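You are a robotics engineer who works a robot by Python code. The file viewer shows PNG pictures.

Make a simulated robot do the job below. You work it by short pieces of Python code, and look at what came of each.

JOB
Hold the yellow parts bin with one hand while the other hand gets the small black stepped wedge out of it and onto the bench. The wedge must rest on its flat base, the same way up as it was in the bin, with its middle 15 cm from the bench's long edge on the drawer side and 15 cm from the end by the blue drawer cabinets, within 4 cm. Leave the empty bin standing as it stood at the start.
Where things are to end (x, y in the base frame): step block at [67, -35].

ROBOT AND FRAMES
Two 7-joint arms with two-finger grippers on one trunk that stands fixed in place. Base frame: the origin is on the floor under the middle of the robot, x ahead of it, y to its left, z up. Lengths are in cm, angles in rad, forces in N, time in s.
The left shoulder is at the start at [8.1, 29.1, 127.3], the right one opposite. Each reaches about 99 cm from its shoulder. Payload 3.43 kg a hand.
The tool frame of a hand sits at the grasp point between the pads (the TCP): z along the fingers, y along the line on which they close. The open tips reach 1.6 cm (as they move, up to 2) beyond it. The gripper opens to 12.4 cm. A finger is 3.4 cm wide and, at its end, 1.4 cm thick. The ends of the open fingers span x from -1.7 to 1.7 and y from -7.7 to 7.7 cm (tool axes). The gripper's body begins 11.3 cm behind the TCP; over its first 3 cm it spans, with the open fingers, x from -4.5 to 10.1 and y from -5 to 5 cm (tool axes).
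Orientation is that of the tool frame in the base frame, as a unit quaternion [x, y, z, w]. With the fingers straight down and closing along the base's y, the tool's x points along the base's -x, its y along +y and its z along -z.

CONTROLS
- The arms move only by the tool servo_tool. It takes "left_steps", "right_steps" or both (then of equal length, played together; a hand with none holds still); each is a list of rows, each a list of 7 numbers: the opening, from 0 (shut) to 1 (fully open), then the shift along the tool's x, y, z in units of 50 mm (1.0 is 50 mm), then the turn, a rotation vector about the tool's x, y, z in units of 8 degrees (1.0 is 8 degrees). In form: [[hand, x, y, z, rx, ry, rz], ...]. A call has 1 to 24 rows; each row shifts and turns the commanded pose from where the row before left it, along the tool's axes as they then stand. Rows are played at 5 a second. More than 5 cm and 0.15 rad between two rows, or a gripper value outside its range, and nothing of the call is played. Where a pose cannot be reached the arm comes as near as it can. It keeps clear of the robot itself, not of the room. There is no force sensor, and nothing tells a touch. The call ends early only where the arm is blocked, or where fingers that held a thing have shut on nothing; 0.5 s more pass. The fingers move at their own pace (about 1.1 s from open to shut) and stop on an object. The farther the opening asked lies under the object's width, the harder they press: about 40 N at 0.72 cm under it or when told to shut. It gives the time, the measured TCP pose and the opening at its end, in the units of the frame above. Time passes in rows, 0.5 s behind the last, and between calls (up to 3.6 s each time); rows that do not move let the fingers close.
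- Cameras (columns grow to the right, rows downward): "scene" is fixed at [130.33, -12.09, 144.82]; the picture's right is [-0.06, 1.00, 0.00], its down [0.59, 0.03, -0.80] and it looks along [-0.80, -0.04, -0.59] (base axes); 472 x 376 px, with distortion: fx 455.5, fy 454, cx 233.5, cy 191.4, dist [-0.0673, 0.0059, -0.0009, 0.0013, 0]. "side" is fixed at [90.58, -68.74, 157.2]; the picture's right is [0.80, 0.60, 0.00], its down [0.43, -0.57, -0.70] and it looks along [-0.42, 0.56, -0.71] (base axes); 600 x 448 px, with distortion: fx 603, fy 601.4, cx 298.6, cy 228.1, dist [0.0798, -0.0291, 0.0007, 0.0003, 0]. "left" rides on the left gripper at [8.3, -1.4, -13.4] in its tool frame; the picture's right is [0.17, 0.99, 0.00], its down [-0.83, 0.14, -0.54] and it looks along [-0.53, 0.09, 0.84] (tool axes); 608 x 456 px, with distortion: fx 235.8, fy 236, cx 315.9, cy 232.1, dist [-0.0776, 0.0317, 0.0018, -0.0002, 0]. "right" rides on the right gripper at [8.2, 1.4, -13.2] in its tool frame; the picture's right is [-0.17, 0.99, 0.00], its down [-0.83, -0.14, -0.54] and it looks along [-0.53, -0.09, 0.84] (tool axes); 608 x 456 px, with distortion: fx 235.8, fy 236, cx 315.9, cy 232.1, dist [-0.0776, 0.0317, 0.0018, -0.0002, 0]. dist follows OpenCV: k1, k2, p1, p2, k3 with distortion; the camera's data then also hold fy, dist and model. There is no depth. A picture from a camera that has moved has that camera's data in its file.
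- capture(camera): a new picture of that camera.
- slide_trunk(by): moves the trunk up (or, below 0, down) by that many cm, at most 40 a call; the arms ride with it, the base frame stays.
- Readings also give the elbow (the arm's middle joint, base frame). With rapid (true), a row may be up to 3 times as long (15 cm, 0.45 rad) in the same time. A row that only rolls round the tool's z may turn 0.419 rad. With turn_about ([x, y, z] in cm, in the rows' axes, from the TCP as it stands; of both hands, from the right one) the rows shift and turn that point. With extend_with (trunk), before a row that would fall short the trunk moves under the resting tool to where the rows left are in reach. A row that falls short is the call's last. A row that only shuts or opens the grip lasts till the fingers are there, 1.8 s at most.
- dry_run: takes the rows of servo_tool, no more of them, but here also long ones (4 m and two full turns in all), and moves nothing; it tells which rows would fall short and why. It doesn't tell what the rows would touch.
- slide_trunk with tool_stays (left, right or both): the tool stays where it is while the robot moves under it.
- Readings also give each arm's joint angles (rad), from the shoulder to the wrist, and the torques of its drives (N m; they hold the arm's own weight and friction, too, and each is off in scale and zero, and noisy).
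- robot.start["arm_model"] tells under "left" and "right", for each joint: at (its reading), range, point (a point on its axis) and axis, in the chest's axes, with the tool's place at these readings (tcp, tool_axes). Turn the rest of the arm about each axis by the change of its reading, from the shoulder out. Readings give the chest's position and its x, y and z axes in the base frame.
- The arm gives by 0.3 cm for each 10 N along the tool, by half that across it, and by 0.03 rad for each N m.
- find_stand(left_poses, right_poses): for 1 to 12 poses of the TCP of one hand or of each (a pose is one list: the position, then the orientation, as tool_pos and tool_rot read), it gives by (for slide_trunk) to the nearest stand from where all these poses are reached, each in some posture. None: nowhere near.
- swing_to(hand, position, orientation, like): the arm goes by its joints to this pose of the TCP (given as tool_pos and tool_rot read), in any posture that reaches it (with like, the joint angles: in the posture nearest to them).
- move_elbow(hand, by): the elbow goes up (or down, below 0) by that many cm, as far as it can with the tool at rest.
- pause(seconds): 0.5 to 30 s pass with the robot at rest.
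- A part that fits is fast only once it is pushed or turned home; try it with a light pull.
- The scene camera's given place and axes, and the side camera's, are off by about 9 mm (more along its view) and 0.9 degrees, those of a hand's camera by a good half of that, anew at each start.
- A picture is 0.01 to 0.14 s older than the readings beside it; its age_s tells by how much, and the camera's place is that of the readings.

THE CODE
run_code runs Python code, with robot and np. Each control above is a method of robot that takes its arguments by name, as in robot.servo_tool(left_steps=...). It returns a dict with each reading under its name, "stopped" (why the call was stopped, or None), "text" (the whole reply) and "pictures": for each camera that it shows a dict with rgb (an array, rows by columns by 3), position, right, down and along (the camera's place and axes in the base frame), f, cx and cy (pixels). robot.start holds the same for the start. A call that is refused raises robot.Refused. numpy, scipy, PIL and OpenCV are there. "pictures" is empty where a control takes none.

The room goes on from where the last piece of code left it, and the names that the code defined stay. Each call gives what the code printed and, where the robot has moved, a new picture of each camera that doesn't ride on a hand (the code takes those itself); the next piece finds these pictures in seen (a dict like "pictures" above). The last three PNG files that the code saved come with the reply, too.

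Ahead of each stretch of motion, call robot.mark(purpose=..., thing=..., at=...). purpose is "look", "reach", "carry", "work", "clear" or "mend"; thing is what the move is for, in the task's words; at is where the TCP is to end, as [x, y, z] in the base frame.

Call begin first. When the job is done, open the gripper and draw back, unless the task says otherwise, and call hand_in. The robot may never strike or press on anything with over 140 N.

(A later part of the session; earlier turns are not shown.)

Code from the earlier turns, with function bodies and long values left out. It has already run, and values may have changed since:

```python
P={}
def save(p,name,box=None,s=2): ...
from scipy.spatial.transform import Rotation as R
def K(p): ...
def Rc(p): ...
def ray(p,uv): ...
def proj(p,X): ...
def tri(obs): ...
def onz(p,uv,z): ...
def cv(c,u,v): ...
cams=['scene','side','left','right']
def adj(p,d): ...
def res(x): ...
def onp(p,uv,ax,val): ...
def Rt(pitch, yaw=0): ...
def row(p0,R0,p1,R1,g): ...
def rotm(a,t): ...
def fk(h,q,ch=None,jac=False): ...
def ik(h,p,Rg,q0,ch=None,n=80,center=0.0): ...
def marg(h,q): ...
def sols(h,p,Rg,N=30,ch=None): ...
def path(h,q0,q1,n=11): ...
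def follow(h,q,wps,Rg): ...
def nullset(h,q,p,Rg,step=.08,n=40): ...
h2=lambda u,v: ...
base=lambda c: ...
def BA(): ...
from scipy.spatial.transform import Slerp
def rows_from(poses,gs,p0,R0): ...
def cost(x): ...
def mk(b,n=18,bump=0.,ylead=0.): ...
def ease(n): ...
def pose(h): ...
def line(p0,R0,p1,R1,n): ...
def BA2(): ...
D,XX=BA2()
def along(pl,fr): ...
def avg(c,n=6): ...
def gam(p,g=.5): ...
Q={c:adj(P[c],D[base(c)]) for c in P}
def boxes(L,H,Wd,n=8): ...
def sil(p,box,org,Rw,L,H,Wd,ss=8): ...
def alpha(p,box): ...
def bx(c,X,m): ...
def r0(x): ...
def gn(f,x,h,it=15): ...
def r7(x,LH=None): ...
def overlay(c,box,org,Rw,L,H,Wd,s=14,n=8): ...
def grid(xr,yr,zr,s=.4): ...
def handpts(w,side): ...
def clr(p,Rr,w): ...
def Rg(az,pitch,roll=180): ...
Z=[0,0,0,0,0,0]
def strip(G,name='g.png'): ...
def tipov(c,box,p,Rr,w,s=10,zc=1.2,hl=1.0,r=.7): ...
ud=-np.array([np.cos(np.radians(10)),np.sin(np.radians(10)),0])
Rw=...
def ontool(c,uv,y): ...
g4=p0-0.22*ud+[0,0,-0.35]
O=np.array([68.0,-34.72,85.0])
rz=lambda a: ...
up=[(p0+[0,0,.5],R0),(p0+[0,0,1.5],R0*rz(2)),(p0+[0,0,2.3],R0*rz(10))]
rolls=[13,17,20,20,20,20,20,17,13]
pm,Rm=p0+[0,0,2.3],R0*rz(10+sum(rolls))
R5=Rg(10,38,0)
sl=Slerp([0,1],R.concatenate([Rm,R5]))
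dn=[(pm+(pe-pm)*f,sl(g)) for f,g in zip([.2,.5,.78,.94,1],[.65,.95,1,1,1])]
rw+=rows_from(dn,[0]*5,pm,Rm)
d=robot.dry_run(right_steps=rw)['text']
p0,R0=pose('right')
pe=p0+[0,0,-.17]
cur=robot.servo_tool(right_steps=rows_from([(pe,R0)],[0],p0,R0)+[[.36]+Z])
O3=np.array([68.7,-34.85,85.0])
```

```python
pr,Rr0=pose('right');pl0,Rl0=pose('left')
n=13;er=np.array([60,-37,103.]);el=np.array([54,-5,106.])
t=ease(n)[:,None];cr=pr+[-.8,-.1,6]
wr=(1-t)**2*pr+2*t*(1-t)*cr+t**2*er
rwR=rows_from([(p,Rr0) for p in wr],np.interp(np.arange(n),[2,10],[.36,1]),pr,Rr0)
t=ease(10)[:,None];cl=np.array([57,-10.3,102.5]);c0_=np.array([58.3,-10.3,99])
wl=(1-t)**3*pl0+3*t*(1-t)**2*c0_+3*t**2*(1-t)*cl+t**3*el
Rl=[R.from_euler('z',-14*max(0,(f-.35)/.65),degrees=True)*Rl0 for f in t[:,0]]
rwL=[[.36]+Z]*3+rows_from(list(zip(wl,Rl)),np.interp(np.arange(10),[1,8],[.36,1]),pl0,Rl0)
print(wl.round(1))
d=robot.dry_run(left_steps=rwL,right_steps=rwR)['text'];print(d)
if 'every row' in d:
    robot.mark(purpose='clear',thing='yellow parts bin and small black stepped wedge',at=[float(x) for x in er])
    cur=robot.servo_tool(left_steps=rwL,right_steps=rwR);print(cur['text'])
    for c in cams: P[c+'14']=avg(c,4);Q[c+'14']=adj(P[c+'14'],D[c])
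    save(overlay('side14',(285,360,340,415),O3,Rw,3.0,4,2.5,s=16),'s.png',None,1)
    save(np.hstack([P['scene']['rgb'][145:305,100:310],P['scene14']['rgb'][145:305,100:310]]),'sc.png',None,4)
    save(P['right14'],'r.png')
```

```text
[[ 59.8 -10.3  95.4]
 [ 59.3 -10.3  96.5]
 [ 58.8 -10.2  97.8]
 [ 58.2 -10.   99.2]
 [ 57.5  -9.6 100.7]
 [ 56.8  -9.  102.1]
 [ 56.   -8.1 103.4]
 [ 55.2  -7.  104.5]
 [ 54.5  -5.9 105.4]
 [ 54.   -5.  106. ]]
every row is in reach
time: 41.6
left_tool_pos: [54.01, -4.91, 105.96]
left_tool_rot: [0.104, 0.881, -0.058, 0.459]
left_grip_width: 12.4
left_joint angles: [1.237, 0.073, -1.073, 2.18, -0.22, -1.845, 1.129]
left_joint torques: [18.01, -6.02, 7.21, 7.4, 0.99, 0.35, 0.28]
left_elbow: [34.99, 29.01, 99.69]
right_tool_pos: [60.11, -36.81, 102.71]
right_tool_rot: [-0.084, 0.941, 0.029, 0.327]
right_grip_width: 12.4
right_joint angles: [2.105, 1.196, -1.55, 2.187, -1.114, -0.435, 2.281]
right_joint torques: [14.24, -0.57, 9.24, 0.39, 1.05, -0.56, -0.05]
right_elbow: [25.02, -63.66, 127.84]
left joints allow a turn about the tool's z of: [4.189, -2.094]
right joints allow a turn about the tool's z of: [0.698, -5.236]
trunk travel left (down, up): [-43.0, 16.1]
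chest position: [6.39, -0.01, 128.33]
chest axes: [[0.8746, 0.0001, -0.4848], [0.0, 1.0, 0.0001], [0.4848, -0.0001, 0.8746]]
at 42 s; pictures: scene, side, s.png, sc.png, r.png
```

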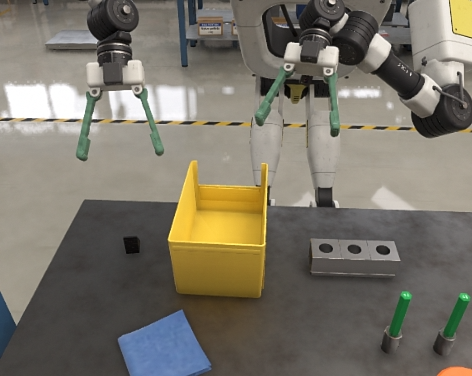

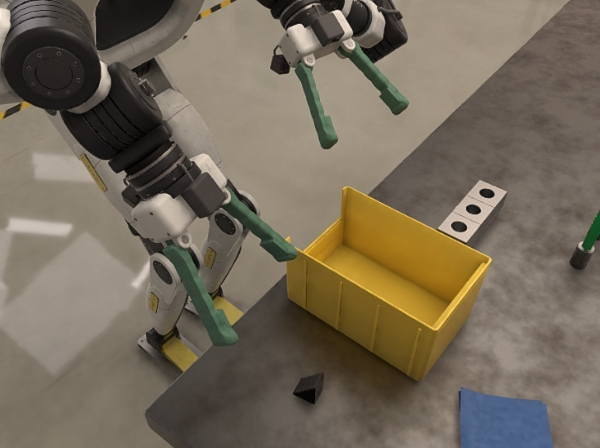

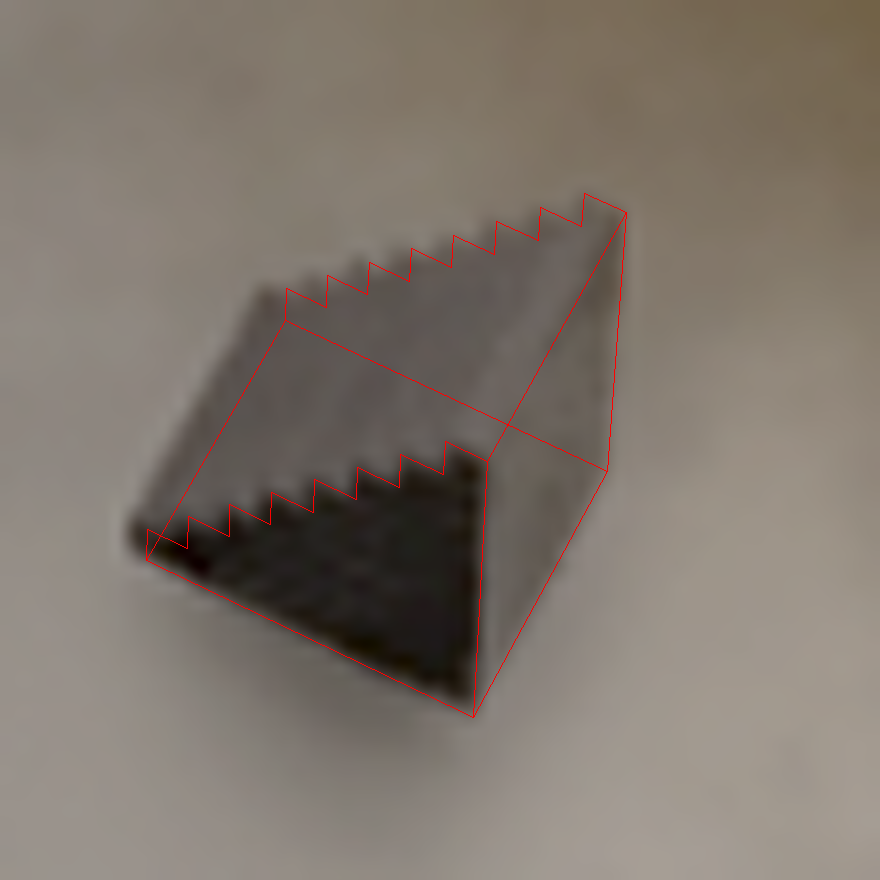

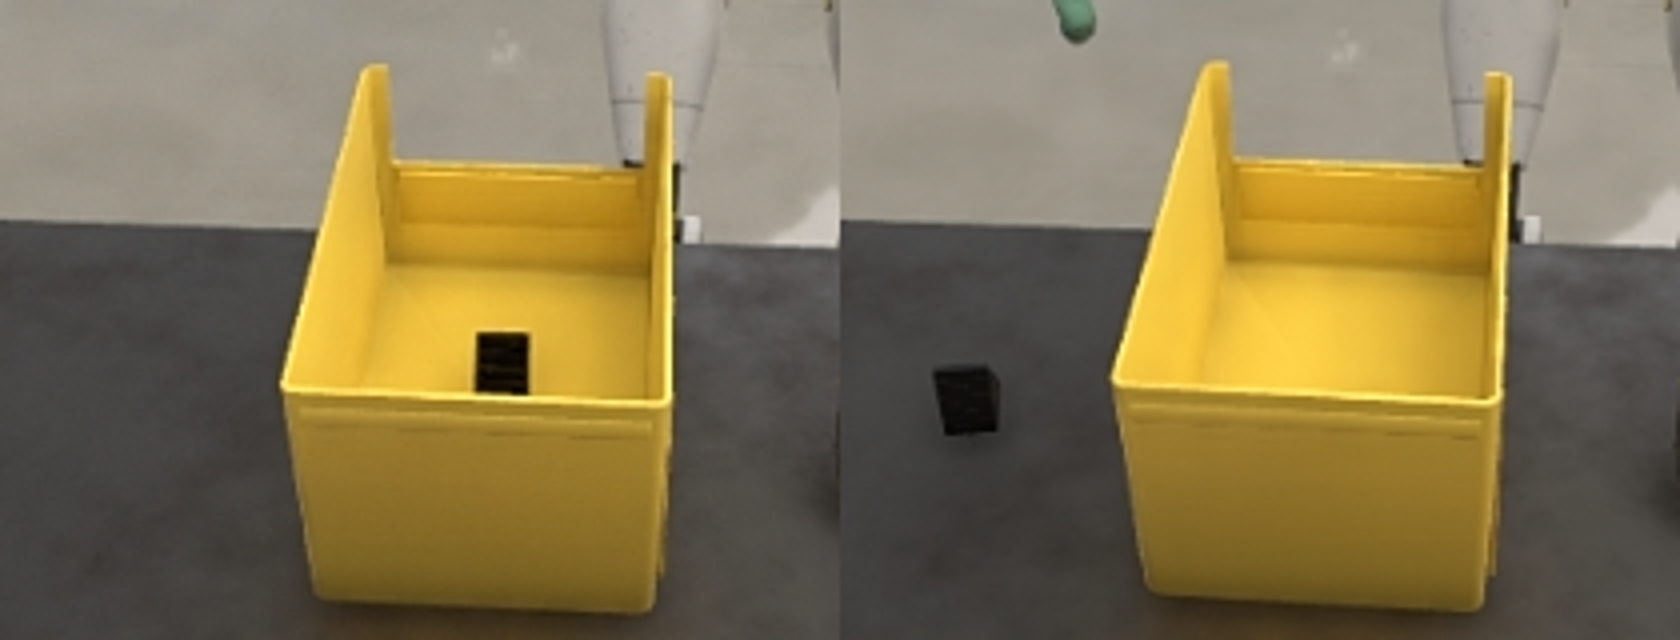

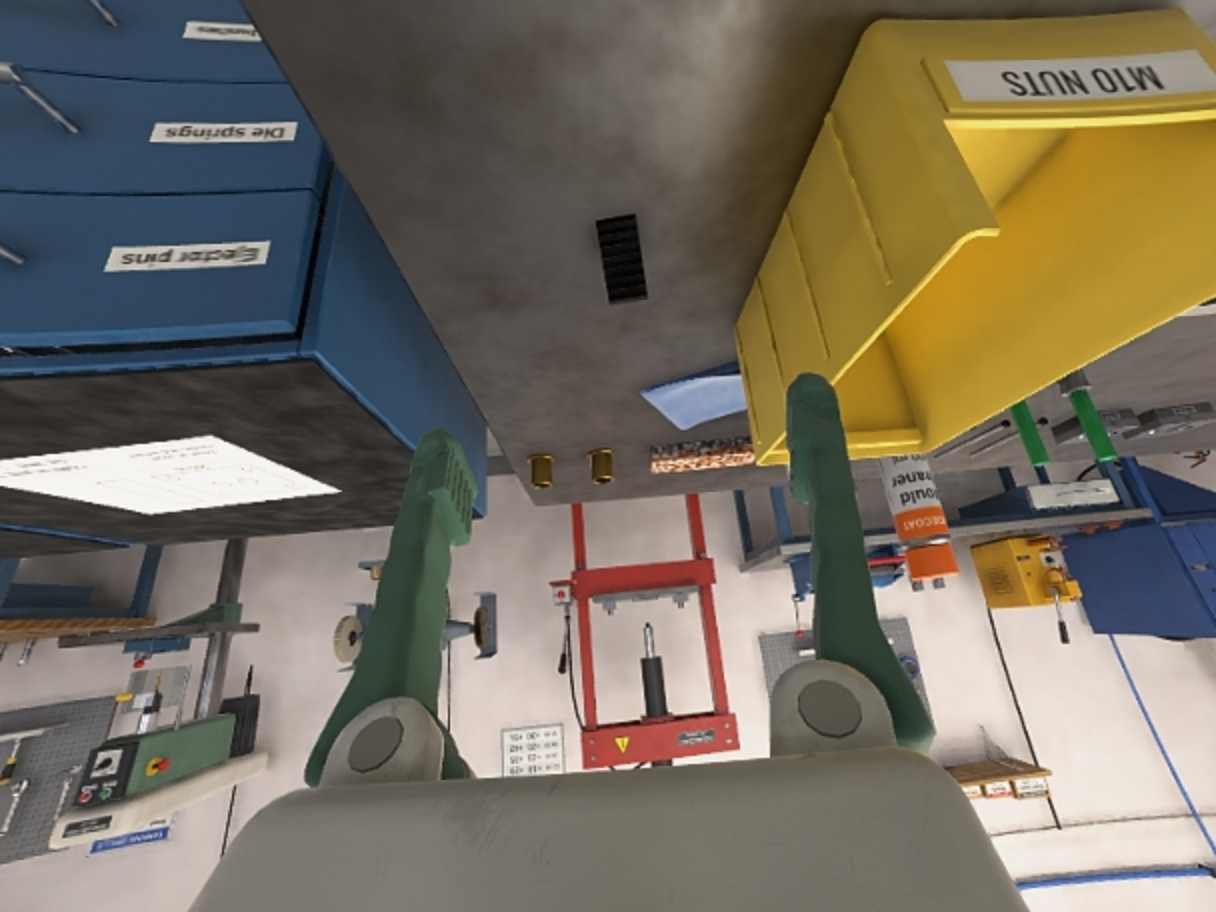

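Request:
hand_in()

```text
Handed in.
```

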